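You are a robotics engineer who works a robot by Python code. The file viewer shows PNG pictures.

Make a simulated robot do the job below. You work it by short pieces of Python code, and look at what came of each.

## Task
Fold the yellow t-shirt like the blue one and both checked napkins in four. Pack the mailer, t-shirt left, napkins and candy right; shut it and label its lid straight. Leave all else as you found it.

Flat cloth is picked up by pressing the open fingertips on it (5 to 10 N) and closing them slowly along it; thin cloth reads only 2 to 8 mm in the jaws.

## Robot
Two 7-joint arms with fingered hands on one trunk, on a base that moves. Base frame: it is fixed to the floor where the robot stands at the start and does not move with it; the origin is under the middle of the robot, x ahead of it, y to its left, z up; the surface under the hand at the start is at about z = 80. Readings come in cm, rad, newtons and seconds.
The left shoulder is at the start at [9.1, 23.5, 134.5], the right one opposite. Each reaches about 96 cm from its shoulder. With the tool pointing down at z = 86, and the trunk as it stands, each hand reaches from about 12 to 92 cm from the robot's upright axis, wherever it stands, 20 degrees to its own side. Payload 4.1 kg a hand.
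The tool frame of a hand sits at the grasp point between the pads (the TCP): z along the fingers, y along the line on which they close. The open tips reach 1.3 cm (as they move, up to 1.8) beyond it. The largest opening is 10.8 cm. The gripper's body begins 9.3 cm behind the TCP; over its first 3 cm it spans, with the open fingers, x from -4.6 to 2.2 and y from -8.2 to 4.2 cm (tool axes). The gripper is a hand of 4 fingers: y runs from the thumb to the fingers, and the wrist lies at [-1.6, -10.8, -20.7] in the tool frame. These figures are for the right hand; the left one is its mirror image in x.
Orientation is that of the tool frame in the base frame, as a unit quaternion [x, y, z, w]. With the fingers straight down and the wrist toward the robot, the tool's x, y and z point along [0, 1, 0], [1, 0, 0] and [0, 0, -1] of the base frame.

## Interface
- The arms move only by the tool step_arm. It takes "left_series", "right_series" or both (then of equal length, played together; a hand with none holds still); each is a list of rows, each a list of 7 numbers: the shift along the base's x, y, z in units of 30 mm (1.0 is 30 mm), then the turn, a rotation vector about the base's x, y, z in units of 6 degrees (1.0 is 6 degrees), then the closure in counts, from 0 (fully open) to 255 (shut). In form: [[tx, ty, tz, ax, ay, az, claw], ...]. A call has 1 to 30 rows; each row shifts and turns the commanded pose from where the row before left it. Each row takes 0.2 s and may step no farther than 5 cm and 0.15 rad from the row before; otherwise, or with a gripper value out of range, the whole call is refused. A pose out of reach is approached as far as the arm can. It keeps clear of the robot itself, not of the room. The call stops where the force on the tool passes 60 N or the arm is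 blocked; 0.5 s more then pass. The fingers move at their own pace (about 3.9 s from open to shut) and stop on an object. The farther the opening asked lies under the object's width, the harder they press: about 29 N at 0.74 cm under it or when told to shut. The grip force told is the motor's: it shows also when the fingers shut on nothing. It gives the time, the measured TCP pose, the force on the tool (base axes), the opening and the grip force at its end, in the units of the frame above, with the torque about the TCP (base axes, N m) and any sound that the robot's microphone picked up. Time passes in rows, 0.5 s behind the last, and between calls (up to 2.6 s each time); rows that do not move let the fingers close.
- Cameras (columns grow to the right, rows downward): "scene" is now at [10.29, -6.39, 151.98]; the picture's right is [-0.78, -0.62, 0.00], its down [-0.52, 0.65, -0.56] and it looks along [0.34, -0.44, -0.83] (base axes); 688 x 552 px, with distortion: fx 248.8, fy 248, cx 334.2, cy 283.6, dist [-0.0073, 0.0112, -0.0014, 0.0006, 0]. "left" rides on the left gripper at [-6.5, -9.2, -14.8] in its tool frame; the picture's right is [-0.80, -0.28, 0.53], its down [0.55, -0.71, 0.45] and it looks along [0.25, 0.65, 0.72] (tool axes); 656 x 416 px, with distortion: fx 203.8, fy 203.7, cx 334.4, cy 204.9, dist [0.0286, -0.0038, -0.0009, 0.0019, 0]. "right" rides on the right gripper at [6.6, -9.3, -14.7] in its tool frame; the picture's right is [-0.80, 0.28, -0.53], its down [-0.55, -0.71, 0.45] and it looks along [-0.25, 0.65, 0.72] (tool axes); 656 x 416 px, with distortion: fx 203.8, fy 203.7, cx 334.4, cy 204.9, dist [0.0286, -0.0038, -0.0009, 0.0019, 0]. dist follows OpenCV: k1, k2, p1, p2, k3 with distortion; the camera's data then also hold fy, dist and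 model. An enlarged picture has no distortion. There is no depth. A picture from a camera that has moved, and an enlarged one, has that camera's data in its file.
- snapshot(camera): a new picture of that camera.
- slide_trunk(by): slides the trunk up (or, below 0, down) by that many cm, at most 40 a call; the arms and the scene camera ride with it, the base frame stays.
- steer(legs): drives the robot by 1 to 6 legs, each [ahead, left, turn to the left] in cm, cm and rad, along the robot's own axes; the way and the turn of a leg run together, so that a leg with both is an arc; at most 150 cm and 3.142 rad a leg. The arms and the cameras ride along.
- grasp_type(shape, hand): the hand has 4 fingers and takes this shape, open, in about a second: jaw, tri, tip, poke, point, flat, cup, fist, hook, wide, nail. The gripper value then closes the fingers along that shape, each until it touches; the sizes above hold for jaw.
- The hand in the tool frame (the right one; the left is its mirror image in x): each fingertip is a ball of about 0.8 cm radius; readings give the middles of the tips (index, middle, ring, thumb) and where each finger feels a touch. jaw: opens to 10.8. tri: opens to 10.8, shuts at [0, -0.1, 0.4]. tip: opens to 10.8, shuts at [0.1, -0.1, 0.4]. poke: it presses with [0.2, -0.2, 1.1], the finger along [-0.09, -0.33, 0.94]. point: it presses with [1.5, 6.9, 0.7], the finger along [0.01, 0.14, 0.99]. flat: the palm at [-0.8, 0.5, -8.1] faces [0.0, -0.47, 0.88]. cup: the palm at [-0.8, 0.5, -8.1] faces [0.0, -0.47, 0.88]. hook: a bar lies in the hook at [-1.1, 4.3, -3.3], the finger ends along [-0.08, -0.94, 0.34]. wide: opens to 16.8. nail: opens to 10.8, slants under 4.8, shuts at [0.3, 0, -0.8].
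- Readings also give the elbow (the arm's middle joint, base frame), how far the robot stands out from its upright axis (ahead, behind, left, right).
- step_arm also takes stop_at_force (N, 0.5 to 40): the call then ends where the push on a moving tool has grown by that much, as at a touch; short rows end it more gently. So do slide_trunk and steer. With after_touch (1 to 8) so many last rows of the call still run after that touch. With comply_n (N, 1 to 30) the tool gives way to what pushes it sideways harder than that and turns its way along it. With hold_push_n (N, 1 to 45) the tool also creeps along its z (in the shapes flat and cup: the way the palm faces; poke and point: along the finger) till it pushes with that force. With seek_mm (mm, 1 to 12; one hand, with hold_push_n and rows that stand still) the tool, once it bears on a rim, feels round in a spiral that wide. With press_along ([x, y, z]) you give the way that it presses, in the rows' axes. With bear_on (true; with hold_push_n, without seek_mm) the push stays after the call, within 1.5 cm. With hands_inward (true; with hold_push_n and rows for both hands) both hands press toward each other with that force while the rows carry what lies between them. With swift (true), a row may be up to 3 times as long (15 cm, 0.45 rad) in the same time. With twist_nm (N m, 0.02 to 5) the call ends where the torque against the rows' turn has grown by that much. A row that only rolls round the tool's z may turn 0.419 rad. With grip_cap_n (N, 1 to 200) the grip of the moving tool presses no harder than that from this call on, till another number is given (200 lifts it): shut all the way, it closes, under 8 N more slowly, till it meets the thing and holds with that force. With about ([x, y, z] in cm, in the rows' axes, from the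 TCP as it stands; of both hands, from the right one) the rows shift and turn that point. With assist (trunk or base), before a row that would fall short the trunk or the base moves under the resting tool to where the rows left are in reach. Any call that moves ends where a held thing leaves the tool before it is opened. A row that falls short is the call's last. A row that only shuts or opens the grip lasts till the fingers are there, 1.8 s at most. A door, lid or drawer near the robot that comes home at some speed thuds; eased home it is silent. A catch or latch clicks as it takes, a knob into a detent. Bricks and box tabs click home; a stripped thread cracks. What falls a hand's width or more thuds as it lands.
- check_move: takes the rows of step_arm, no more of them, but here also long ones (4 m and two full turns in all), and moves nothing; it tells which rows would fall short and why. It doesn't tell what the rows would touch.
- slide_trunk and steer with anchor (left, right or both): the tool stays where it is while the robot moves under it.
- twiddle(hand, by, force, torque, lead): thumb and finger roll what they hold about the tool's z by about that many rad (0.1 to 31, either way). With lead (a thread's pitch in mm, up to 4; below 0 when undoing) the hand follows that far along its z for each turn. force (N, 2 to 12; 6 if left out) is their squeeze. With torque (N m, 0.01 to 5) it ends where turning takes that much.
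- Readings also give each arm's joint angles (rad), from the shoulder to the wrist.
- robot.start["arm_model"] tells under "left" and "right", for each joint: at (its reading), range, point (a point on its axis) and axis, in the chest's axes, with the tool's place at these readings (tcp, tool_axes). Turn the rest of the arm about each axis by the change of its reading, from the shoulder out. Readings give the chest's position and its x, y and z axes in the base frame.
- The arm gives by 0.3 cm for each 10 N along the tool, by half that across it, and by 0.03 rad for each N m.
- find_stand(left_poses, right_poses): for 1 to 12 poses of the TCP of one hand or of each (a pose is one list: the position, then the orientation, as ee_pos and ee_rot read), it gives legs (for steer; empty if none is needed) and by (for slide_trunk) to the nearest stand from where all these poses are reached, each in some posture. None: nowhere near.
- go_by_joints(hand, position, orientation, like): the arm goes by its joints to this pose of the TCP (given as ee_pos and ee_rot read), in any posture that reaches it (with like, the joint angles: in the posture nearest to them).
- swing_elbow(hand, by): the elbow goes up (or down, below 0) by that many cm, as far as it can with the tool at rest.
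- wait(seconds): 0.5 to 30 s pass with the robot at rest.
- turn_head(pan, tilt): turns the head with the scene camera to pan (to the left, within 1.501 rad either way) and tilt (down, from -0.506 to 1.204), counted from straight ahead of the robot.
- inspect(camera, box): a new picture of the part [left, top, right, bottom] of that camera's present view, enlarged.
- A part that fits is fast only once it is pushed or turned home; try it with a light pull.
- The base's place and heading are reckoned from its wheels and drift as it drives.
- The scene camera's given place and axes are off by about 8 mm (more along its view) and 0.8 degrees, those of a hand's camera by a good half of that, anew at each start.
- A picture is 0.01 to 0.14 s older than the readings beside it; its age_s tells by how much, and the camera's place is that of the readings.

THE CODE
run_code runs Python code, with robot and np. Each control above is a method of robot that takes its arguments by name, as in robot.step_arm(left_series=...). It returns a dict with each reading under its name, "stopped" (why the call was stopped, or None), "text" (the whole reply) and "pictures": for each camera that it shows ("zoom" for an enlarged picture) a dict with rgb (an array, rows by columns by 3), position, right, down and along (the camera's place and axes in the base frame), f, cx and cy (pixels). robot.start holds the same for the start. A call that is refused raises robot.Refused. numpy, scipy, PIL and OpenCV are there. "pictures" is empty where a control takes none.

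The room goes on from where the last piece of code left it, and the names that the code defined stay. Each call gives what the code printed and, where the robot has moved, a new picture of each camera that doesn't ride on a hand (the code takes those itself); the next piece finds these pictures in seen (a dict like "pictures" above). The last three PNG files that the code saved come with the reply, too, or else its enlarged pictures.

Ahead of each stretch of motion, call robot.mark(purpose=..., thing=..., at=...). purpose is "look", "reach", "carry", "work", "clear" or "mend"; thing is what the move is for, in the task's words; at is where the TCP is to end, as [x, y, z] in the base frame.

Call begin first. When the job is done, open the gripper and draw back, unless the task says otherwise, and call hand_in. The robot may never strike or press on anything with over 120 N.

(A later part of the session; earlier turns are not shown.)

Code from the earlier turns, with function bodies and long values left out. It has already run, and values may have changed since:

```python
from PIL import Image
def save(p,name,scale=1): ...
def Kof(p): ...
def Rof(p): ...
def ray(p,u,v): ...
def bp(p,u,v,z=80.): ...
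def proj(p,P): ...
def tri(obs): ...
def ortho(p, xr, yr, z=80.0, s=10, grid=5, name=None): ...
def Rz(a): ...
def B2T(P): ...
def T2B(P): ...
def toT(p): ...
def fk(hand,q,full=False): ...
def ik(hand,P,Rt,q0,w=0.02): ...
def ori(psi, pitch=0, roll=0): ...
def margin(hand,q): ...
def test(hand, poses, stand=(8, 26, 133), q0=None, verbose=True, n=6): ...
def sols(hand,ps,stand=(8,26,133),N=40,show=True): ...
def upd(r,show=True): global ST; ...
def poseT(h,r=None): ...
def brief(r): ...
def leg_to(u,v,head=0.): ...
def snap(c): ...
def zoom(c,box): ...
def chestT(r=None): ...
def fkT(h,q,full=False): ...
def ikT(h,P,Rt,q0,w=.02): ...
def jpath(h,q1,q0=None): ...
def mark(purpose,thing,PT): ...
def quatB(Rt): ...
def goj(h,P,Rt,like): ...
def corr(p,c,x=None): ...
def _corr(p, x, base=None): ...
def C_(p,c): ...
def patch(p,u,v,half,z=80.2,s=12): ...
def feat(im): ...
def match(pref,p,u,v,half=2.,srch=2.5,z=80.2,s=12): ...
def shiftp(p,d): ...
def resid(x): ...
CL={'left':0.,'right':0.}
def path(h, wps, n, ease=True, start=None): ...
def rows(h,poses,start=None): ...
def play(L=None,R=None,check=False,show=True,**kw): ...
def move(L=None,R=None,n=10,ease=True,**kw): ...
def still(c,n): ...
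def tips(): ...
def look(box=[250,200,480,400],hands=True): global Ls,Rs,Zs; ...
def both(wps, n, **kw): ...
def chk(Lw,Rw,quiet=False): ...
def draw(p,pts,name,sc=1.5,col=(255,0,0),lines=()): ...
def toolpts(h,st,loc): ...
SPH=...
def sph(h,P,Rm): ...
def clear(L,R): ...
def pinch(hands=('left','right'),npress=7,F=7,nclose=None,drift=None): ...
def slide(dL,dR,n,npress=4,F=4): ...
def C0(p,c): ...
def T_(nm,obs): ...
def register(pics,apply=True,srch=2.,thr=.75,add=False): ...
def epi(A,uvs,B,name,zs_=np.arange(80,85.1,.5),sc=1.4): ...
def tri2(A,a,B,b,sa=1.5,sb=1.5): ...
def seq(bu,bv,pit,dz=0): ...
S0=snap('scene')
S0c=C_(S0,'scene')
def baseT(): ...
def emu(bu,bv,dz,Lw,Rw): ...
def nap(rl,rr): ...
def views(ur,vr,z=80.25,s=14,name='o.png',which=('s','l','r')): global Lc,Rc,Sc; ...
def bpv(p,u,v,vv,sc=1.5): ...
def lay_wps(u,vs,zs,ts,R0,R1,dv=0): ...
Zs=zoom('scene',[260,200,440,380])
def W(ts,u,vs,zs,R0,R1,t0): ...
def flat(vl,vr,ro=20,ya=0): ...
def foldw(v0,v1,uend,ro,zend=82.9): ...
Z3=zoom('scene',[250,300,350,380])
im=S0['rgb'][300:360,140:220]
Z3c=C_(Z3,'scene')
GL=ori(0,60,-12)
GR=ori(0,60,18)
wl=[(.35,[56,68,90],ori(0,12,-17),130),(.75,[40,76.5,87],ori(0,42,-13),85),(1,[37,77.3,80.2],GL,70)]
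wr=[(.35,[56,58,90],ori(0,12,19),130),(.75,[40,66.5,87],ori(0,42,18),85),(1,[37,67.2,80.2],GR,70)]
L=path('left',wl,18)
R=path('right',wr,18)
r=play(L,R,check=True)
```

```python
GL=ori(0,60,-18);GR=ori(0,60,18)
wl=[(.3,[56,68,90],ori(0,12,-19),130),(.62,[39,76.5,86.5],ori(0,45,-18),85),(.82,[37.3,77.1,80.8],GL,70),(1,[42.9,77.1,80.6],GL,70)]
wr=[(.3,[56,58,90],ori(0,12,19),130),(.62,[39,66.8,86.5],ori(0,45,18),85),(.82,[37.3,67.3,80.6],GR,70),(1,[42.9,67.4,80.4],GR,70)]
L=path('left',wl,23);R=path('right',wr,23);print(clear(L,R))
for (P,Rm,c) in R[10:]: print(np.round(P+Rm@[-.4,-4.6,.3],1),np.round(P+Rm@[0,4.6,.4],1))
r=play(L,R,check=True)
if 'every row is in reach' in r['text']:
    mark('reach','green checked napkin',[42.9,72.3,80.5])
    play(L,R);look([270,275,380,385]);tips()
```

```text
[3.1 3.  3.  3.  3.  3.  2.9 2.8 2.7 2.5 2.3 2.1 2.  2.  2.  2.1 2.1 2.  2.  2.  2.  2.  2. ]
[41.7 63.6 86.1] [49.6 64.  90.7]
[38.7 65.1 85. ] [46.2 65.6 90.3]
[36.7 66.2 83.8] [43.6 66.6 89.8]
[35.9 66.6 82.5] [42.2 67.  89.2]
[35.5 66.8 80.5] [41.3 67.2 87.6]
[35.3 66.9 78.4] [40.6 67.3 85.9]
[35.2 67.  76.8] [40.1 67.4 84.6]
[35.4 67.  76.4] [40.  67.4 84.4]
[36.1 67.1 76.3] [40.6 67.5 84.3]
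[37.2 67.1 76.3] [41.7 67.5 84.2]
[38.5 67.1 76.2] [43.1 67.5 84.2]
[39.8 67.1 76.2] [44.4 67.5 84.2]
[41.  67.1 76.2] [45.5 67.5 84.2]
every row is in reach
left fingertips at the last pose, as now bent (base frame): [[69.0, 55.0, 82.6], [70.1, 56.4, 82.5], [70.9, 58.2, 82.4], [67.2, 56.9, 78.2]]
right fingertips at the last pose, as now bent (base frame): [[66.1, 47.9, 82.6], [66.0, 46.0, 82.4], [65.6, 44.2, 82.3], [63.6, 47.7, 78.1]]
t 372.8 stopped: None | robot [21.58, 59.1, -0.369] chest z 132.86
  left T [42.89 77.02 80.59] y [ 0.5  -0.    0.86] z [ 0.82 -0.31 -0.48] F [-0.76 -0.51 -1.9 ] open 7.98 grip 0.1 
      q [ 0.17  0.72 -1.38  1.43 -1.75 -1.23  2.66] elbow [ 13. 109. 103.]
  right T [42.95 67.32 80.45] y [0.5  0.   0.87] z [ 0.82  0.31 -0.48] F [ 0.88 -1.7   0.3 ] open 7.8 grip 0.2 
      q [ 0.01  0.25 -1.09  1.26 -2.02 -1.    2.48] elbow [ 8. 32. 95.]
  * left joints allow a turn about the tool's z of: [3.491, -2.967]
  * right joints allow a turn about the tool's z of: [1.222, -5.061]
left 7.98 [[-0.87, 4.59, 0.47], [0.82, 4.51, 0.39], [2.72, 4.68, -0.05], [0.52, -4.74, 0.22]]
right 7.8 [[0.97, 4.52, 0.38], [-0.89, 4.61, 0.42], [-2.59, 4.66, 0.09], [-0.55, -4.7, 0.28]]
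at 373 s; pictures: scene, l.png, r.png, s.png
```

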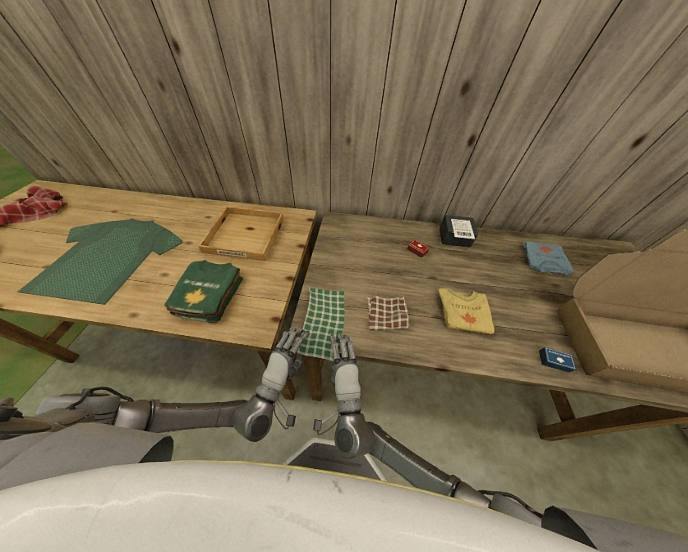

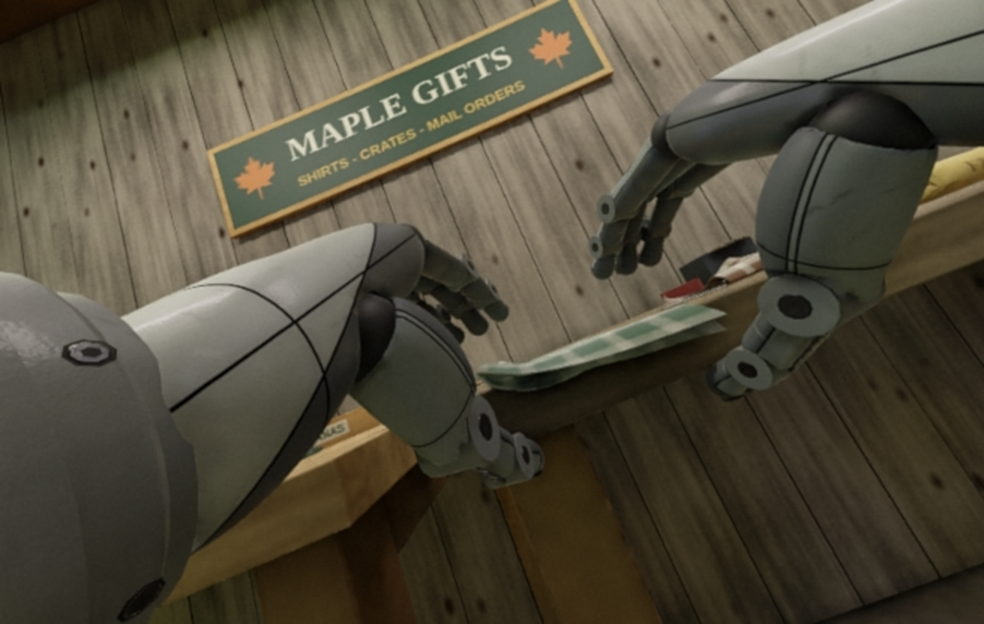

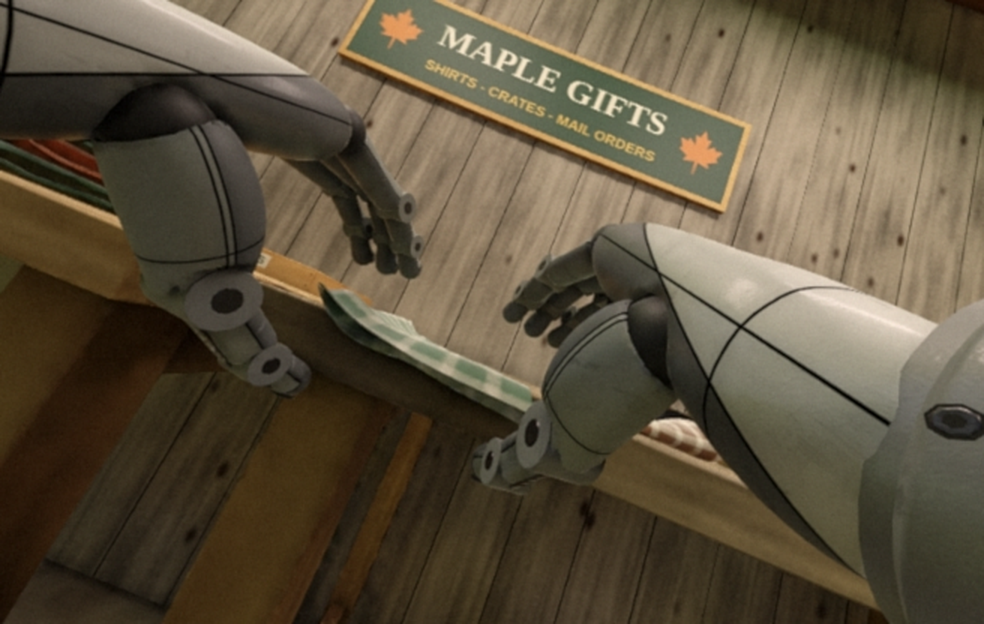

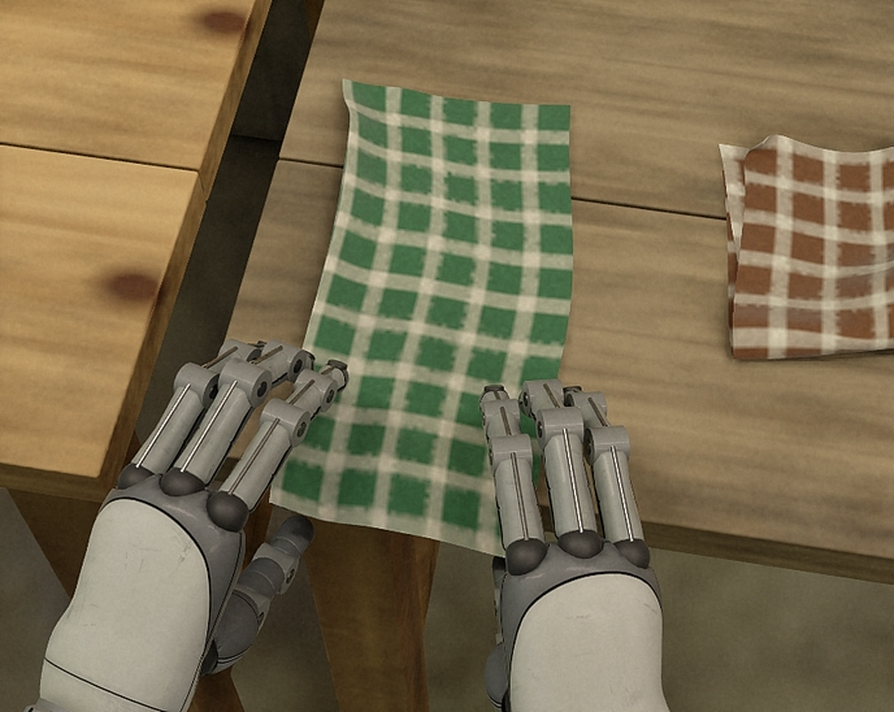

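```python
Sc=C_(Zs,'scene');Lc=C_(Ls,'left');Rc=C_(Rs,'right')
print('crease end',tri2(Lc,(478,375),Rc,(321,285)))
wl=[(.5,[42.1,77.0,80.7],None,178),(.87,[41.35,76.9,81.3],None,255),(1,None,None,255)];wr=[(.5,[42.0,67.4,80.8],None,178),(.87,[41.35,67.5,81.3],None,255),(1,None,None,255)]
L=path('left',wl,18,ease=False);R=path('right',wr,18,ease=False)
mark('work','green checked napkin',[41.3,72.2,81.3])
play(L,R,grip_cap_n=13);look([270,275,380,385]);tips()
views((33,70),(60,86),s=18,which=('s',))
Z1=zoom('left',[310,170,490,285]);Z2=zoom('right',[190,170,370,285])
Image.fromarray(np.vstack([Z1['rgb'],Z2['rgb']])).resize((900,1140),Image.LANCZOS).save('o2.png')
```

```text
crease end (array([40.22, 78.13, 80.97]), array([0.01, 0.01]))
t 377.5 stopped: None | robot [21.58, 59.1, -0.369] chest z 132.8
  left T [41.43 76.94 81.27] y [ 0.5  -0.01  0.86] z [ 0.82 -0.31 -0.48] F [ 0.05 -1.49 -1.9 ] open 0.47 grip 12.9 
      q [ 0.15  0.73 -1.39  1.48 -1.75 -1.24  2.63] elbow [ 12. 110. 103.]
  right T [41.4  67.57 81.35] y [0.5  0.   0.87] z [ 0.82  0.31 -0.48] F [ 1.62 -1.4   0.8 ] open 0.0 grip 13.3 
      q [-0.03  0.25 -1.08  1.32 -2.04 -0.99  2.45] elbow [ 7. 32. 95.]
  * left joints allow a turn about the tool's z of: [3.491, -2.967]
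  * right joints allow a turn about the tool's z of: [1.222, -4.887]
left 0.47 [[-0.85, 0.73, 0.38], [0.99, 0.58, 0.36], [2.59, 0.37, 0.03], [-0.17, -0.6, 0.08]]
right 0.0 [[0.98, 0.19, 0.37], [-0.87, 0.45, 0.42], [-2.75, 0.04, 0.12], [0.01, -0.9, 0.51]]
at 378 s; pictures: scene, s.png, o.png, o2.png
```

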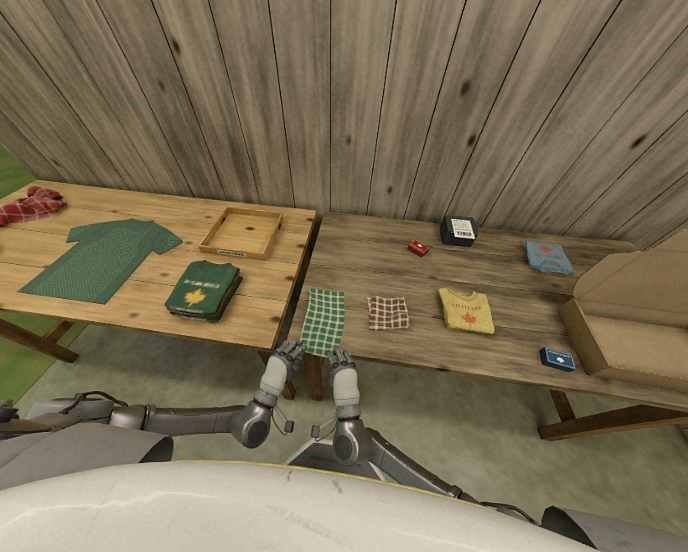

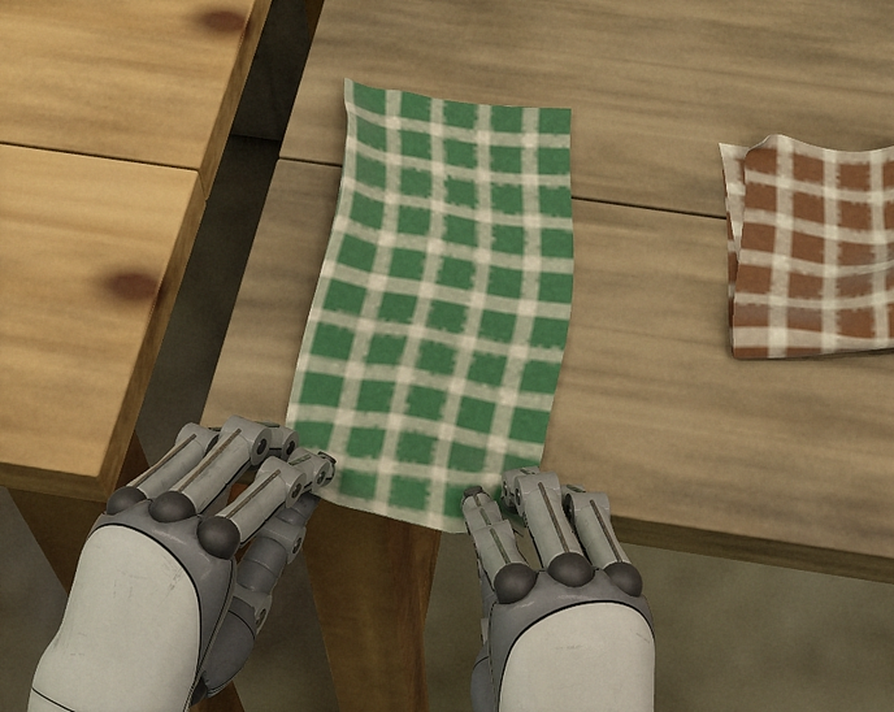

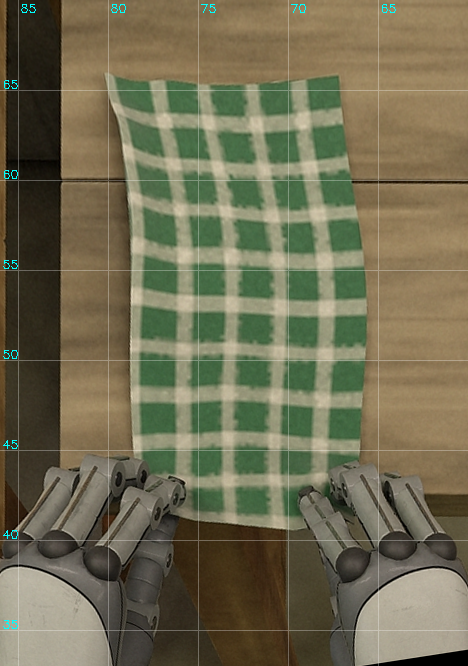

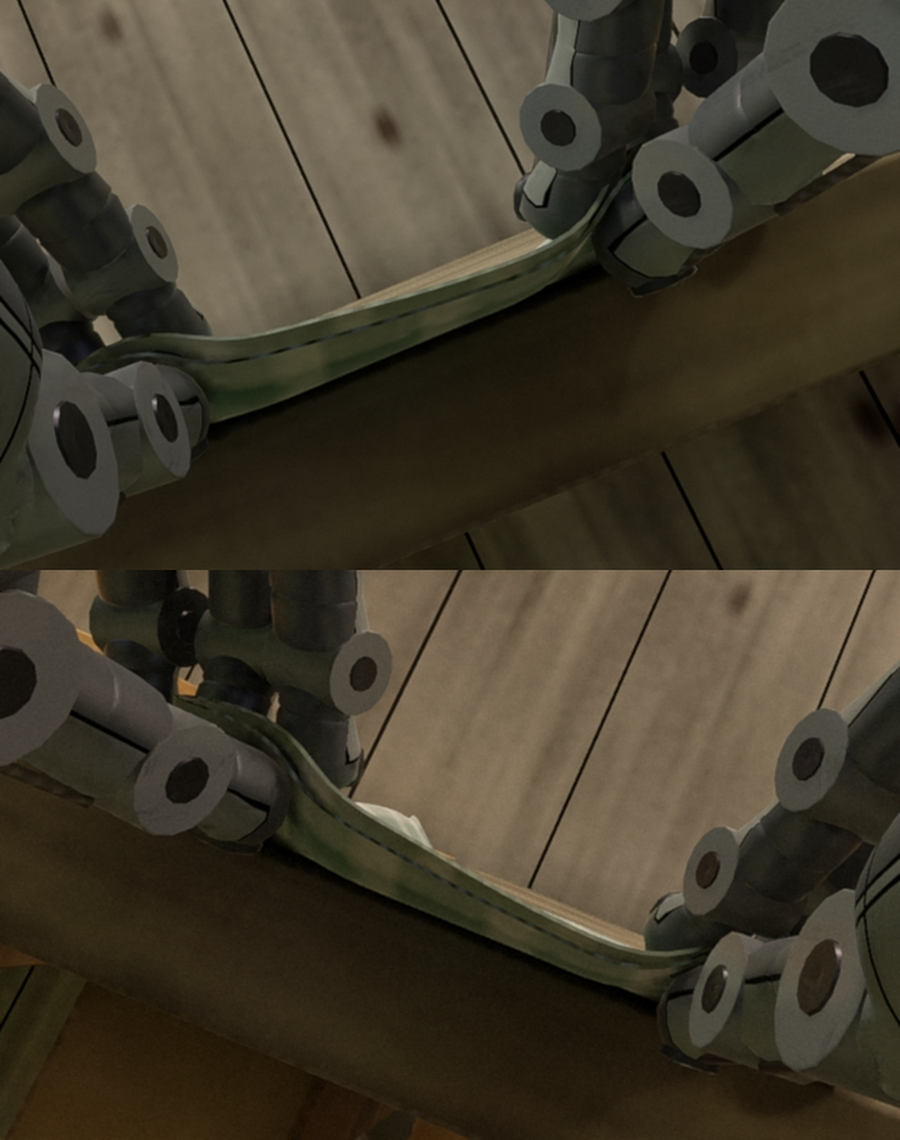

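```python
L=path('left',foldw(76.9,77.9,64.3,-18,83.2),22);R=path('right',foldw(67.55,68.5,63.7,18,82.8),22);print(clear(L,R).min())
r=play(L,R,check=True)
if 'every row is in reach' in r['text']:
    mark('work','green checked napkin',[64,73.2,83])
    play(L,R);look([275,255,385,355]);tips();views((46,72),(60,86),s=18,z=80.6)
```

```text
1.6
every row is in reach
left fingertips at the last pose, as now bent (base frame): [[88.3, 48.5, 82.7], [88.7, 50.2, 82.4], [89.0, 51.9, 82.3], [87.7, 49.5, 83.5]]
right fingertips at the last pose, as now bent (base frame): [[84.7, 41.9, 82.7], [83.9, 40.3, 81.9], [82.8, 38.8, 82.0], [83.4, 41.5, 82.9]]
t 382.7 stopped: None | robot [21.58, 59.1, -0.369] chest z 132.84
  left T [64.21 77.89 83.19] y [ 0.82 -0.   -0.57] z [-0.54 -0.31 -0.78] F [-3.96 -0.05  2.2 ] open 0.1 grip 12.7 
      q [ 1.09  0.7  -1.5   1.34  1.47 -0.89  1.02] elbow [ 40. 103. 121.]
  right T [63.65 68.54 82.74] y [ 0.82 -0.   -0.57] z [-0.55  0.31 -0.78] F [ 0.44  1.35 -0.3 ] open 0.0 grip 13.5 
      q [ 0.84  0.11 -0.82  1.06  0.81 -1.33  1.02] elbow [ 37.  41. 109.]
  * left joints allow a turn about the tool's z of: [1.047, -0.698]
  * right joints allow a turn about the tool's z of: [0.698, -1.047]
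left 0.1 [[-0.73, 0.83, 0.42], [1.03, 0.48, 0.33], [2.67, 0.2, 0.04], [-0.18, -0.62, 0.23]]
right 0.0 [[1.09, 0.3, 0.45], [-0.84, 0.38, 0.63], [-2.75, 0.04, 0.12], [0.09, -0.76, 0.56]]
at 383 s; pictures: scene, r.png, s.png, o.png
```

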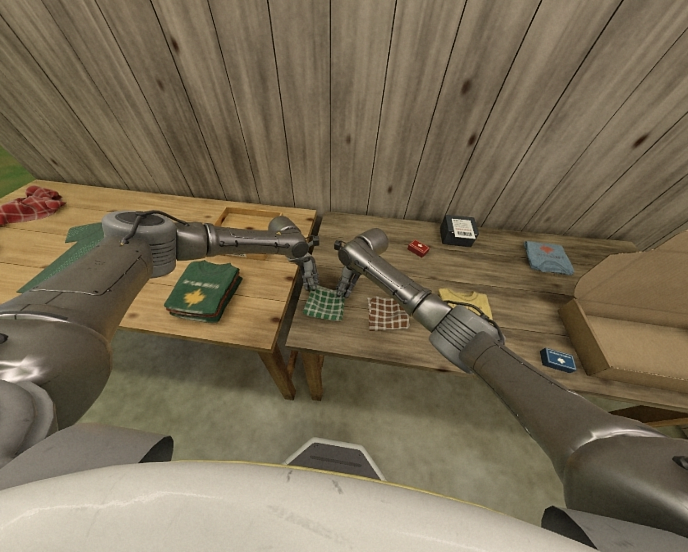

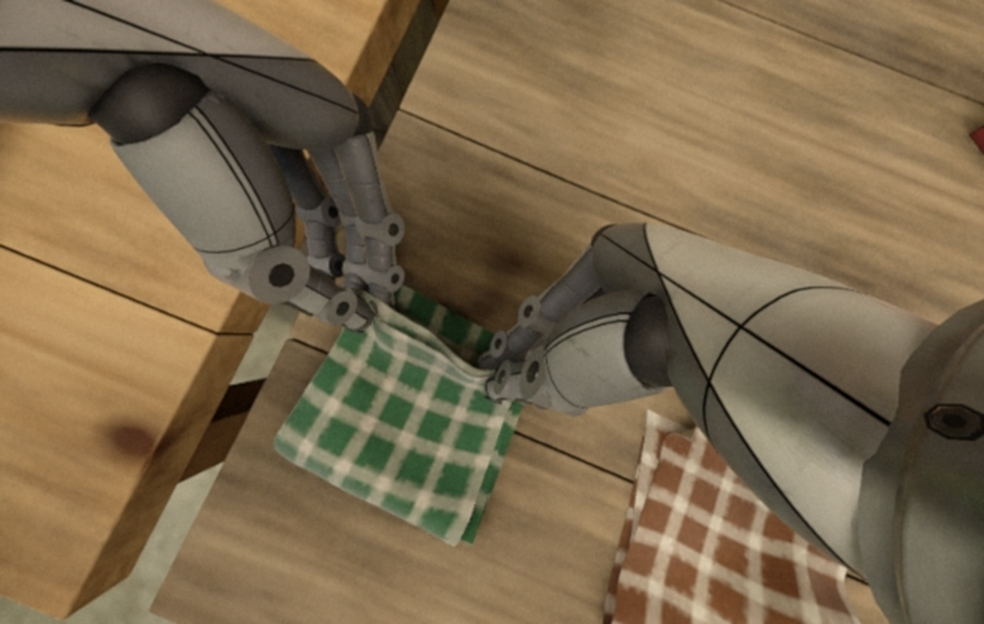

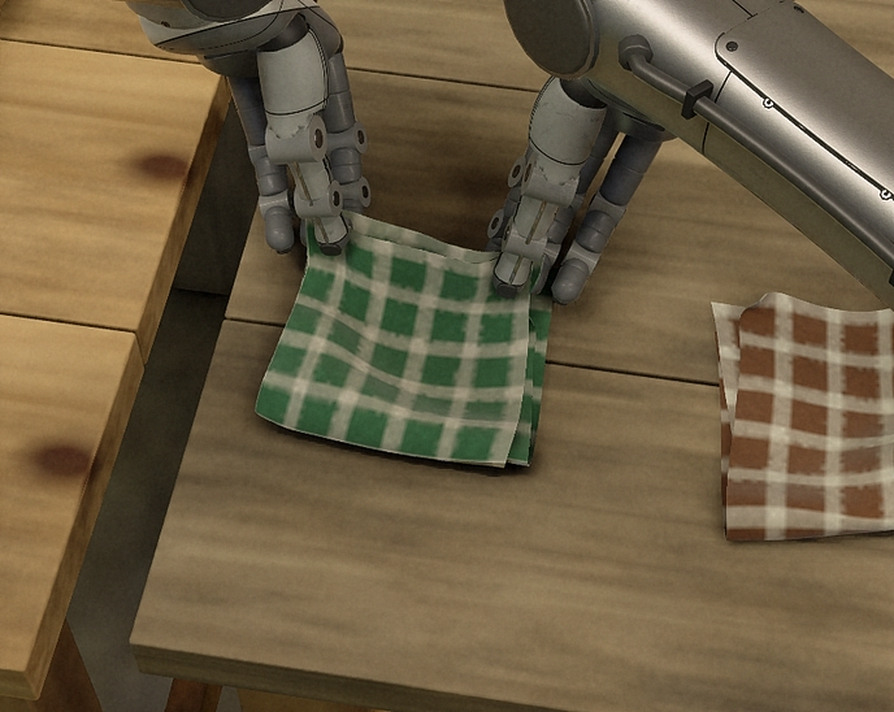

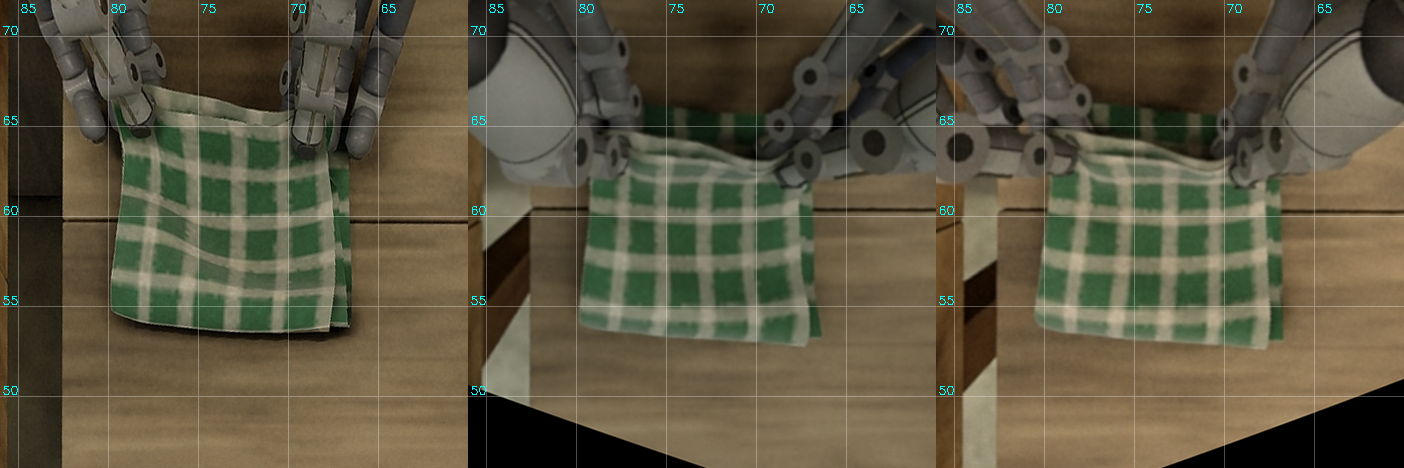

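```python
wl=[(.1,[64.3,77.9,83.2],None,255),(.42,[64.7,77.9,83.4],ori(0,-32,-18),205),(.8,[68.6,78.0,83.6],ori(0,-15,-18),185),(1,[70,78,86.8],ori(0,-10,-16),170)]
wr=[(.1,[64.0,68.5,82.8],None,255),(.42,[64.5,68.5,82.9],ori(0,-32,18),205),(.8,[68.4,68.4,83.1],ori(0,-15,18),185),(1,[70,67.5,86.5],ori(0,-10,16),170)]
L=path('left',wl,14,ease=False);R=path('right',wr,14,ease=False);print(clear(L,R).min())
r=play(L,R,check=True)
if 'every row is in reach' in r['text']:
    mark('clear','green checked napkin',[70,72.8,86.6])
    play(L,R);look([275,255,425,365]);views((46,72),(40,86),s=14,z=80.8)
```

```text
1.6
every row is in reach
left fingertips at the last pose, as now bent (base frame): [[93.9, 46.4, 86.6], [94.3, 48.2, 86.2], [94.6, 49.9, 86.1], [93.0, 47.5, 86.8]]
right fingertips at the last pose, as now bent (base frame): [[90.4, 38.7, 86.3], [89.7, 36.9, 85.7], [88.7, 35.3, 85.7], [89.1, 38.2, 86.2]]
t 386.0 stopped: None | robot [21.58, 59.1, -0.369] chest z 132.85
  left T [70.04 78.07 86.79] y [ 0.99  0.   -0.17] z [-0.16 -0.28 -0.95] F [-0.62 -1.43 -1.2 ] open 3.48 grip 0.1 
      q [ 1.02  0.78 -1.48  1.51  0.82 -0.7   1.39] elbow [ 38. 106. 121.]
  right T [69.95 67.43 86.5 ] y [ 0.98  0.   -0.17] z [-0.17  0.27 -0.95] F [0.28 0.11 0.4 ] open 3.43 grip 0.0 
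      q [ 0.8   0.19 -0.89  1.25  0.45 -1.13  1.13] elbow [ 36.  38. 108.]
  * left joints allow a turn about the tool's z of: [0.349, -0.873]
  * right joints allow a turn about the tool's z of: [0.698, -1.396]
at 386 s; pictures: scene, r.png, s.png, o.png
```

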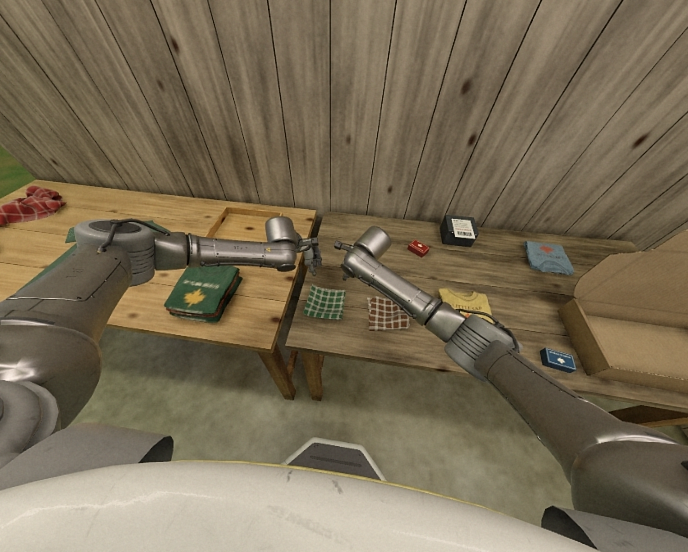

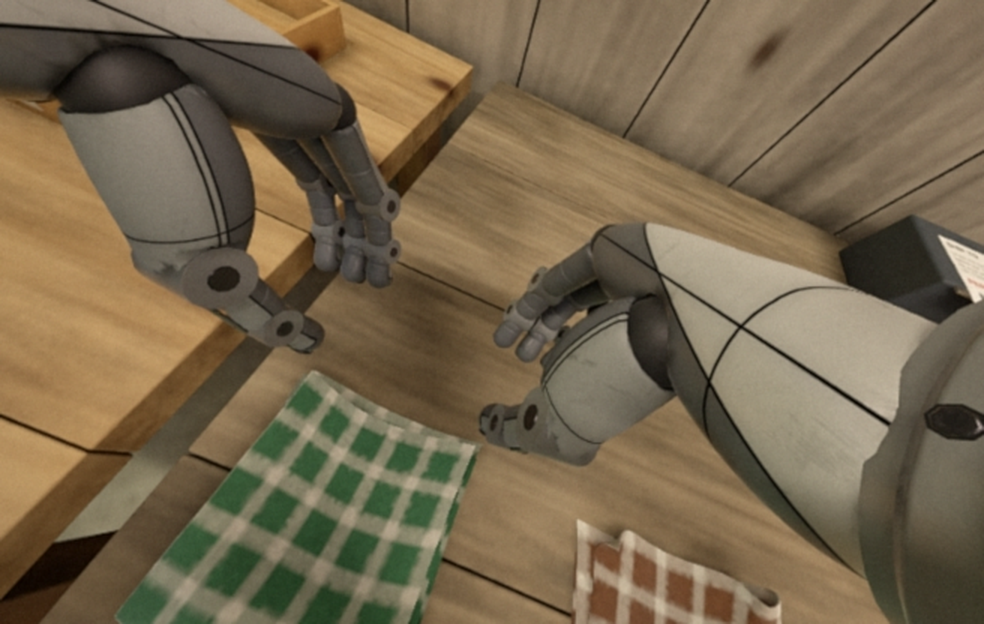

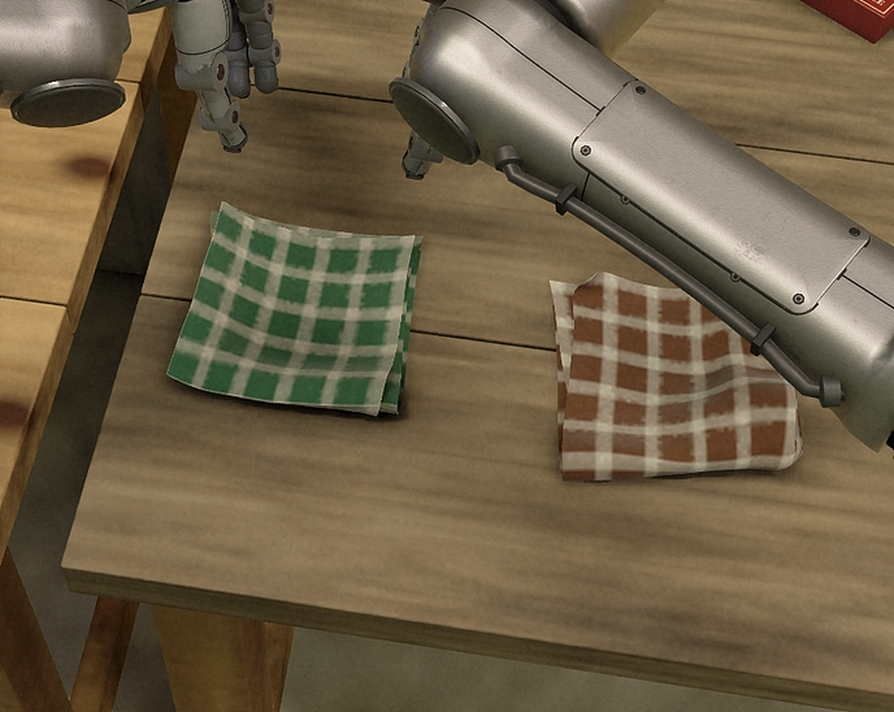

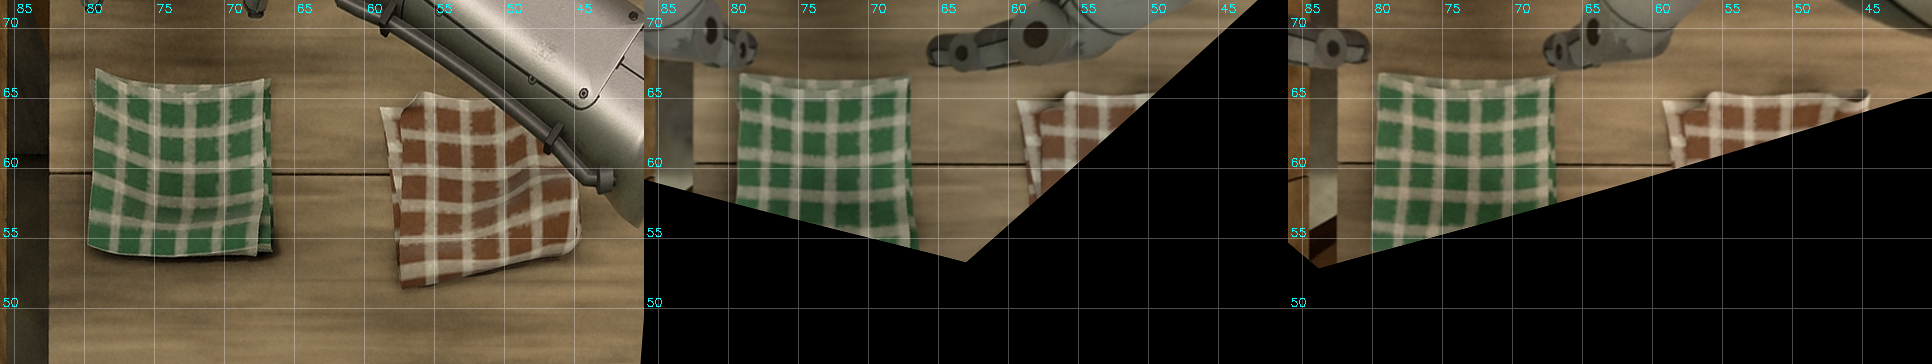

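```python
PL=ori(0,.5,-2);PR=ori(0,.5,2)
wl=[(.65,[61.8,73.5,85.6],PL,130),(1,[61.0,73.1,82.1],PL,130)]
wr=[(.65,[60.2,52.8,85.8],PR,130),(1,[59.3,51.7,82.1],PR,130)]
L=path('left',wl,11);R=path('right',wr,11);print(clear(L,R))
r=play(L,R,check=True)
if 'every row is in reach' in r['text']:
    mark('reach','checked napkins',[60.2,62.4,82.1])
    play(L,R)
    mark('work','checked napkins',[60.2,62.4,81.6])
    pinch(npress=6,F=6.5,nclose=16)
    look([275,255,425,365]);tips()
```

```text
[2.2 2.9 3.7 4.2 4.5 4.3 3.9 4.2 4.4 4.5 4.5]
every row is in reach
left fingertips at the last pose, as now bent (base frame): [[85.4, 44.4, 81.8], [86.1, 46.0, 81.7], [86.8, 47.7, 82.1], [81.0, 47.3, 81.8]]
right fingertips at the last pose, as now bent (base frame): [[76.7, 26.8, 81.7], [76.1, 25.0, 81.7], [75.5, 23.4, 82.0], [71.6, 27.7, 81.8]]
t 389.2 stopped: None | robot [21.58, 59.1, -0.369] chest z 132.74
  left T [61.01 73.11 82.21] y [ 1.   -0.    0.01] z [ 0.01 -0.04 -1.  ] F [-0.87 -0.24  2.1 ] open 5.15 grip 0.0 
      q [ 0.87  0.69 -1.55  1.72  0.22 -1.07  1.71] elbow [ 36. 104. 114.]
  right T [59.29 51.72 82.08] y [ 1.   -0.01  0.01] z [ 0.01  0.04 -1.  ] F [ 1.8  -0.48  1.2 ] open 5.02 grip 0.0 
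      q [ 0.45  0.5  -0.98  1.74  0.06 -1.23  1.18] elbow [ 25.  24. 102.]
  * left joints allow a turn about the tool's z of: [2.967, -2.094]
  * right joints allow a turn about the tool's z of: [0.873, -1.222]
t 392.8 stopped: stopped in row 10 (left hand): the held thing left the tool; the commanded pose is now the measured one | robot [21.58, 59.11, -0.369] chest z 132.73
  left T [60.93 73.09 81.49] y [ 1.   -0.    0.01] z [ 0.01 -0.04 -1.  ] F [-1.17 -0.03  5.8 ] open 3.85 grip 0.0 
      q [ 0.86  0.68 -1.55  1.7   0.21 -1.06  1.71] elbow [ 36. 104. 114.]
  right T [59.28 51.8  81.52] y [ 1.   -0.01  0.01] z [ 0.01  0.04 -1.  ] F [0.65 0.26 2.  ] open 4.34 grip 0.0 
      q [ 0.44  0.49 -0.98  1.72  0.04 -1.21  1.19] elbow [ 25.  24. 102.]
  * left joints allow a turn about the tool's z of: [2.793, -2.094]
  * right joints allow a turn about the tool's z of: [0.873, -1.222]
  * stopped in row 10 (left hand): the held thing left the tool; the commanded pose is now the measured one
left 3.85 [[-0.83, 2.88, 0.51], [0.91, 2.6, 0.37], [2.75, 2.82, 0.21], [0.26, -2.83, 0.24]]
right 4.34 [[0.95, 2.91, 0.36], [-0.95, 2.95, 0.4], [-2.75, 2.82, 0.12], [-0.32, -3.13, 0.32]]
at 393 s; pictures: scene, l.png, r.png, s.png
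```

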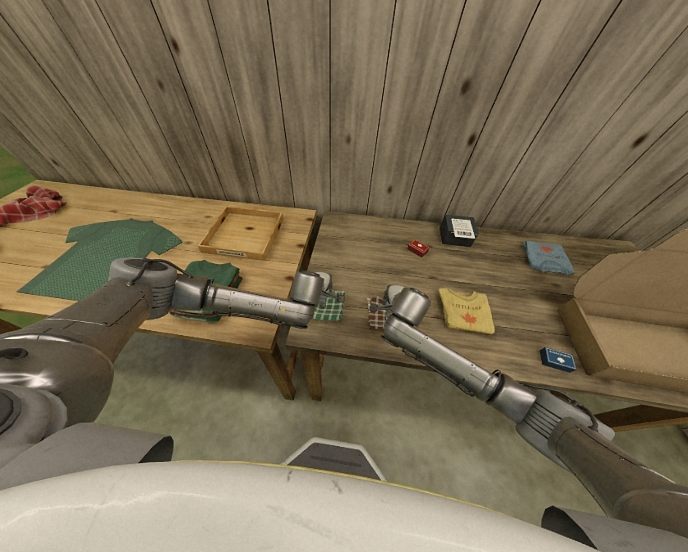

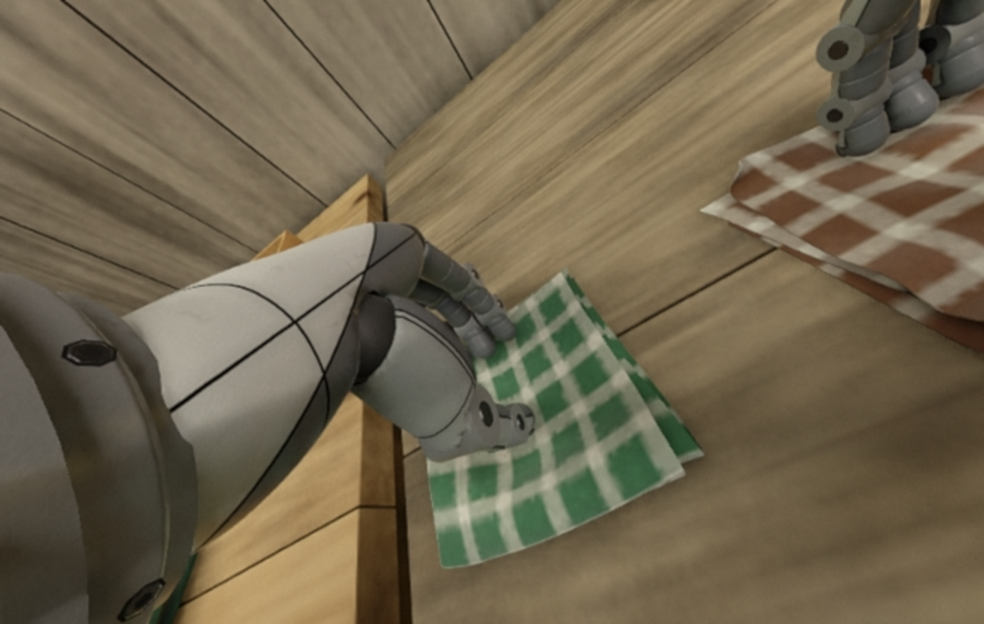

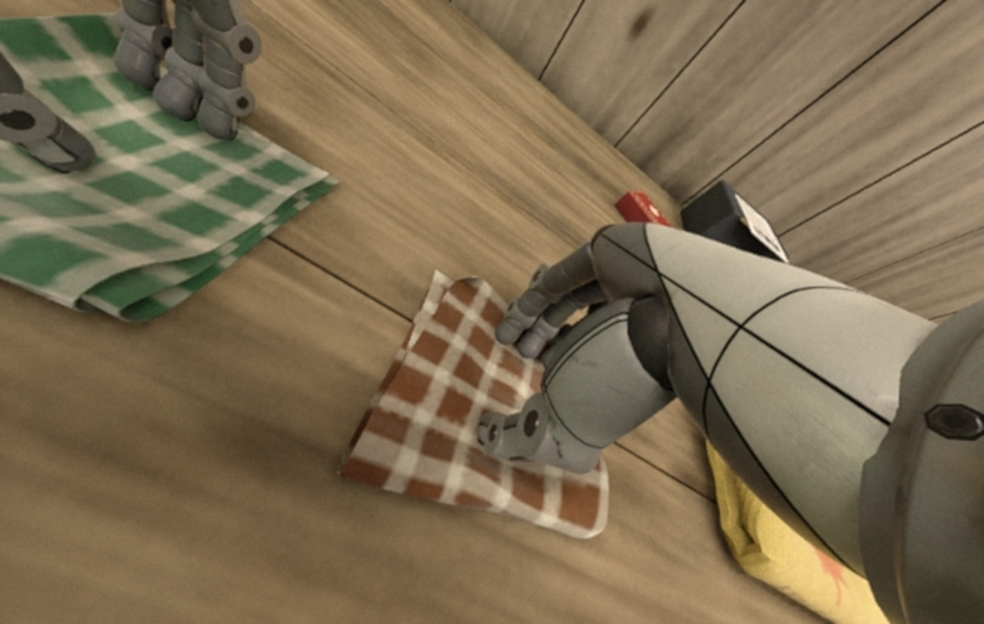

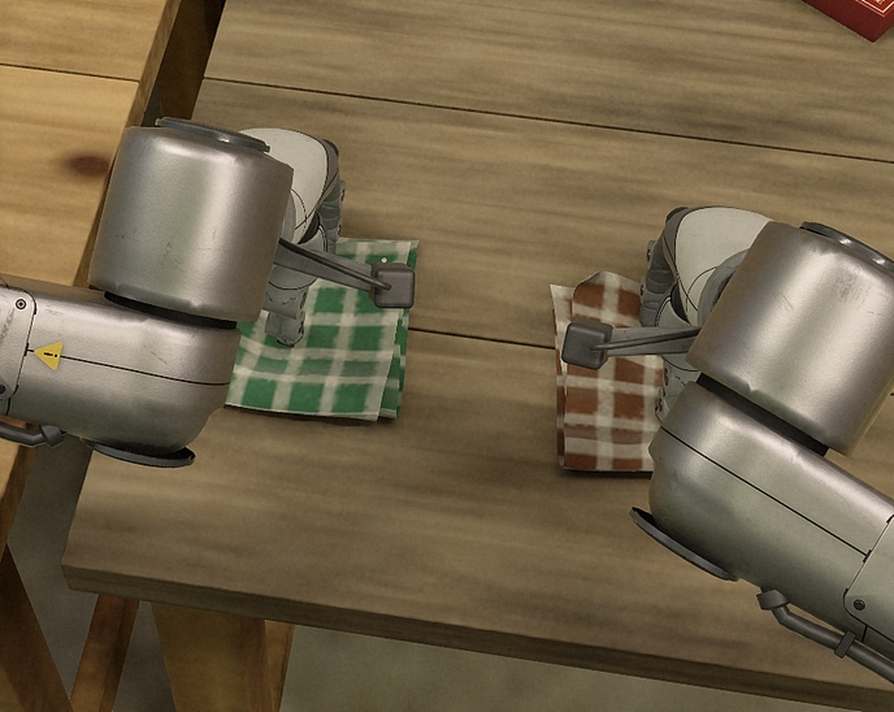

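```python
CL['left']=160;CL['right']=150
mark('work','green checked napkin',[60.7,73.1,81.5])
play(path('left',[(.4,[60.8,73.1,82.0],PL,150),(.8,[60.7,73.1,82.0],PL,125),(1,[60.7,73.1,81.7],PL,125)],5,ease=False),
     path('right',[(.4,[59.3,51.8,82.0],PR,145),(.8,[59.3,51.8,82.0],PR,125),(1,[59.3,51.8,81.7],PR,125)],5,ease=False))
play(still(125,6)+still((125,255),16)+still(255,2),hold_push_n=8.5,press_along=[0,0,-1],grip_cap_n=16)
look([275,255,425,365]);tips()
```

```text
t 395.2 stopped: None | robot [21.58, 59.1, -0.369] chest z 132.74
  left T [60.83 73.06 81.54] y [ 1.   -0.    0.01] z [ 0.01 -0.04 -1.  ] F [ 0.79 -0.66  2.4 ] open 5.3 grip 0.0 
      q [ 0.86  0.68 -1.55  1.71  0.21 -1.07  1.71] elbow [ 36. 104. 114.]
  right T [59.33 51.77 81.61] y [1.   0.   0.01] z [ 0.01  0.04 -1.  ] F [ 0.45 -0.04  1.5 ] open 5.46 grip 0.0 
      q [ 0.44  0.49 -0.98  1.73  0.05 -1.21  1.18] elbow [ 25.  24. 102.]
  * left joints allow a turn about the tool's z of: [2.967, -1.222]
  * right joints allow a turn about the tool's z of: [0.873, -1.222]
t 402.8 stopped: None | robot [21.58, 59.1, -0.369] chest z 132.74
  left T [60.85 73.05 81.3 ] y [ 1.   -0.    0.01] z [ 0.01 -0.04 -1.  ] F [-1.38 -0.32  9.9 ] open 0.91 grip 16.4 
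      q [ 0.85  0.67 -1.55  1.7   0.2  -1.06  1.71] elbow [ 35. 104. 114.]
  right T [59.3  51.77 81.64] y [1.   0.   0.01] z [ 0.01  0.04 -1.  ] F [0.41 0.05 1.4 ] open 5.56 grip 0.1 
      q [ 0.44  0.49 -0.98  1.72  0.05 -1.21  1.18] elbow [ 25.  24. 102.]
  * left joints allow a turn about the tool's z of: [2.793, -1.222]
left 0.91 [[-0.81, 1.08, 0.32], [0.96, 0.99, 0.2], [2.66, 0.76, 0.07], [-0.22, -0.45, 0.14]]
right 5.56 [[0.88, 3.51, 0.44], [-1.03, 3.64, 0.43], [-2.82, 3.55, 0.07], [-0.33, -3.6, 0.28]]
at 403 s; pictures: scene, l.png, r.png, s.png
```

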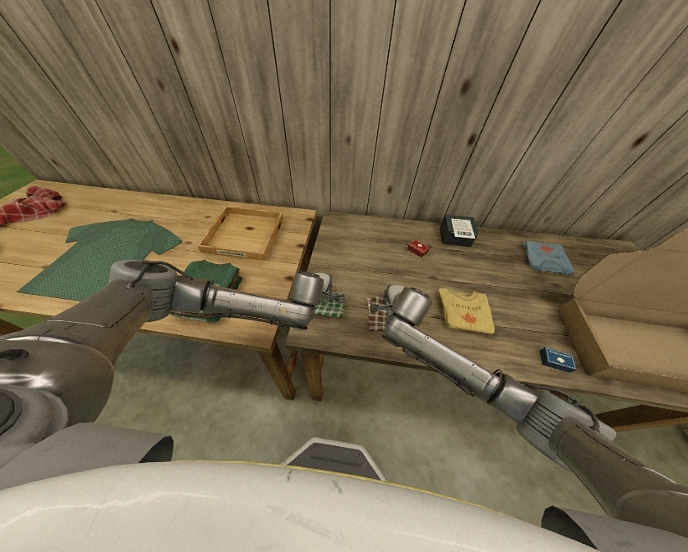

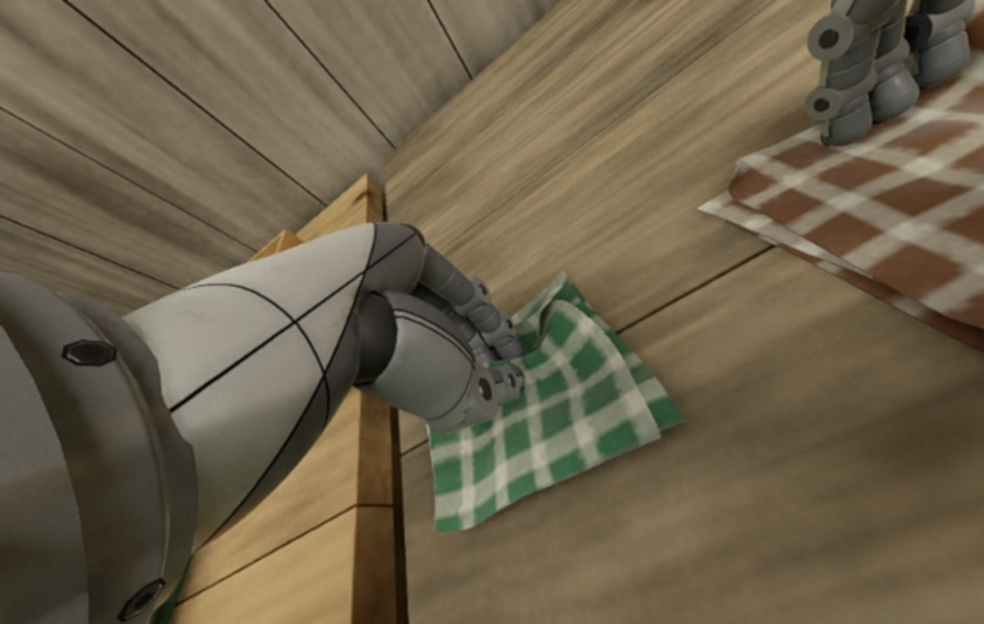

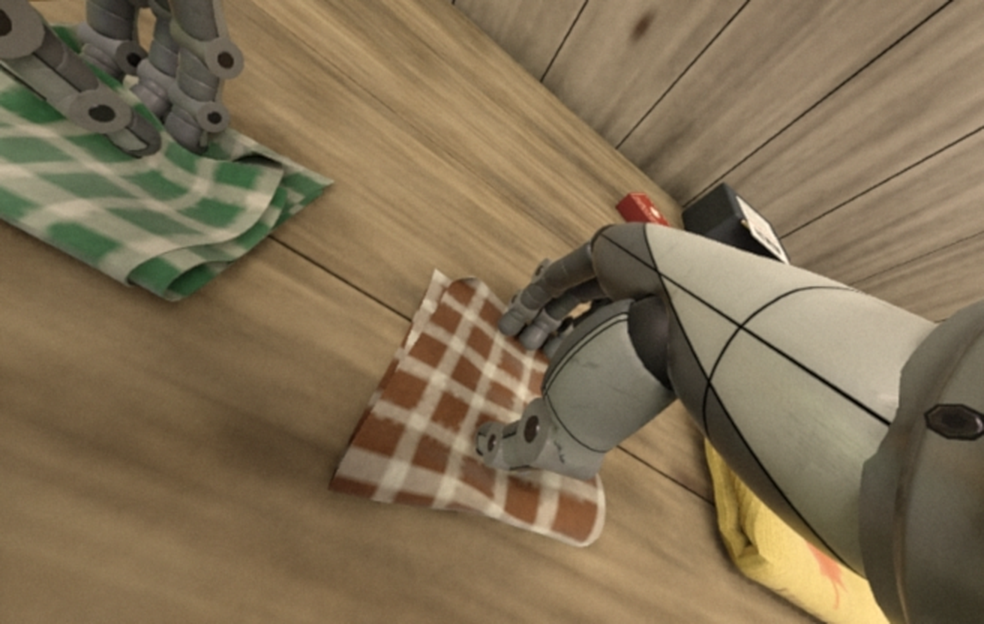

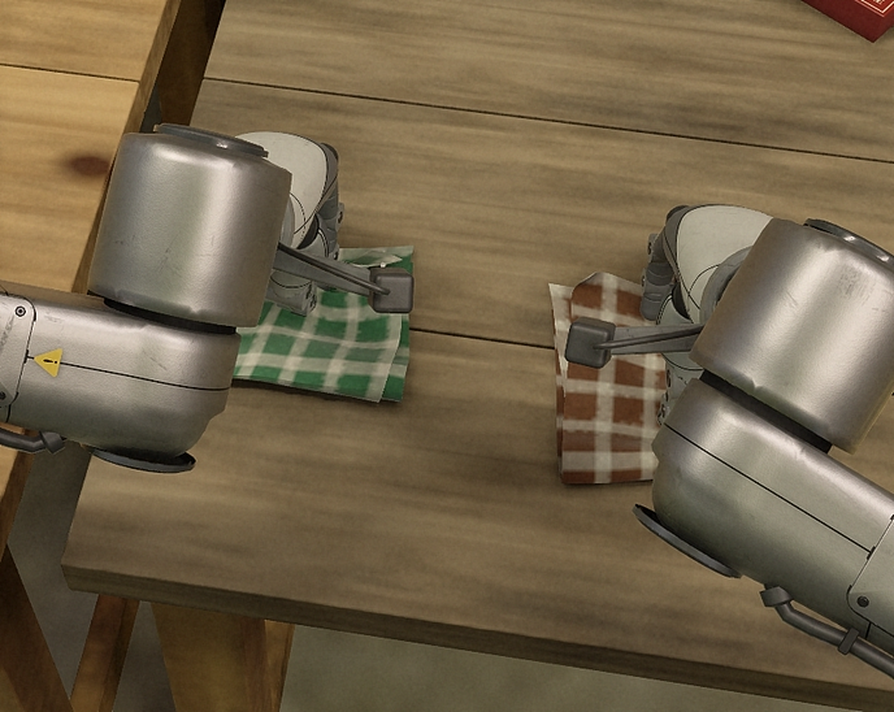

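```python
Z1=zoom('left',[270,165,490,365]);Z2=zoom('right',[20,50,240,210])
Image.fromarray(np.vstack([Z1['rgb'],Z2['rgb']])).resize((1100,1400),Image.LANCZOS).save('o2.png')
```

```text
at 403 s; pictures: o2.png
```

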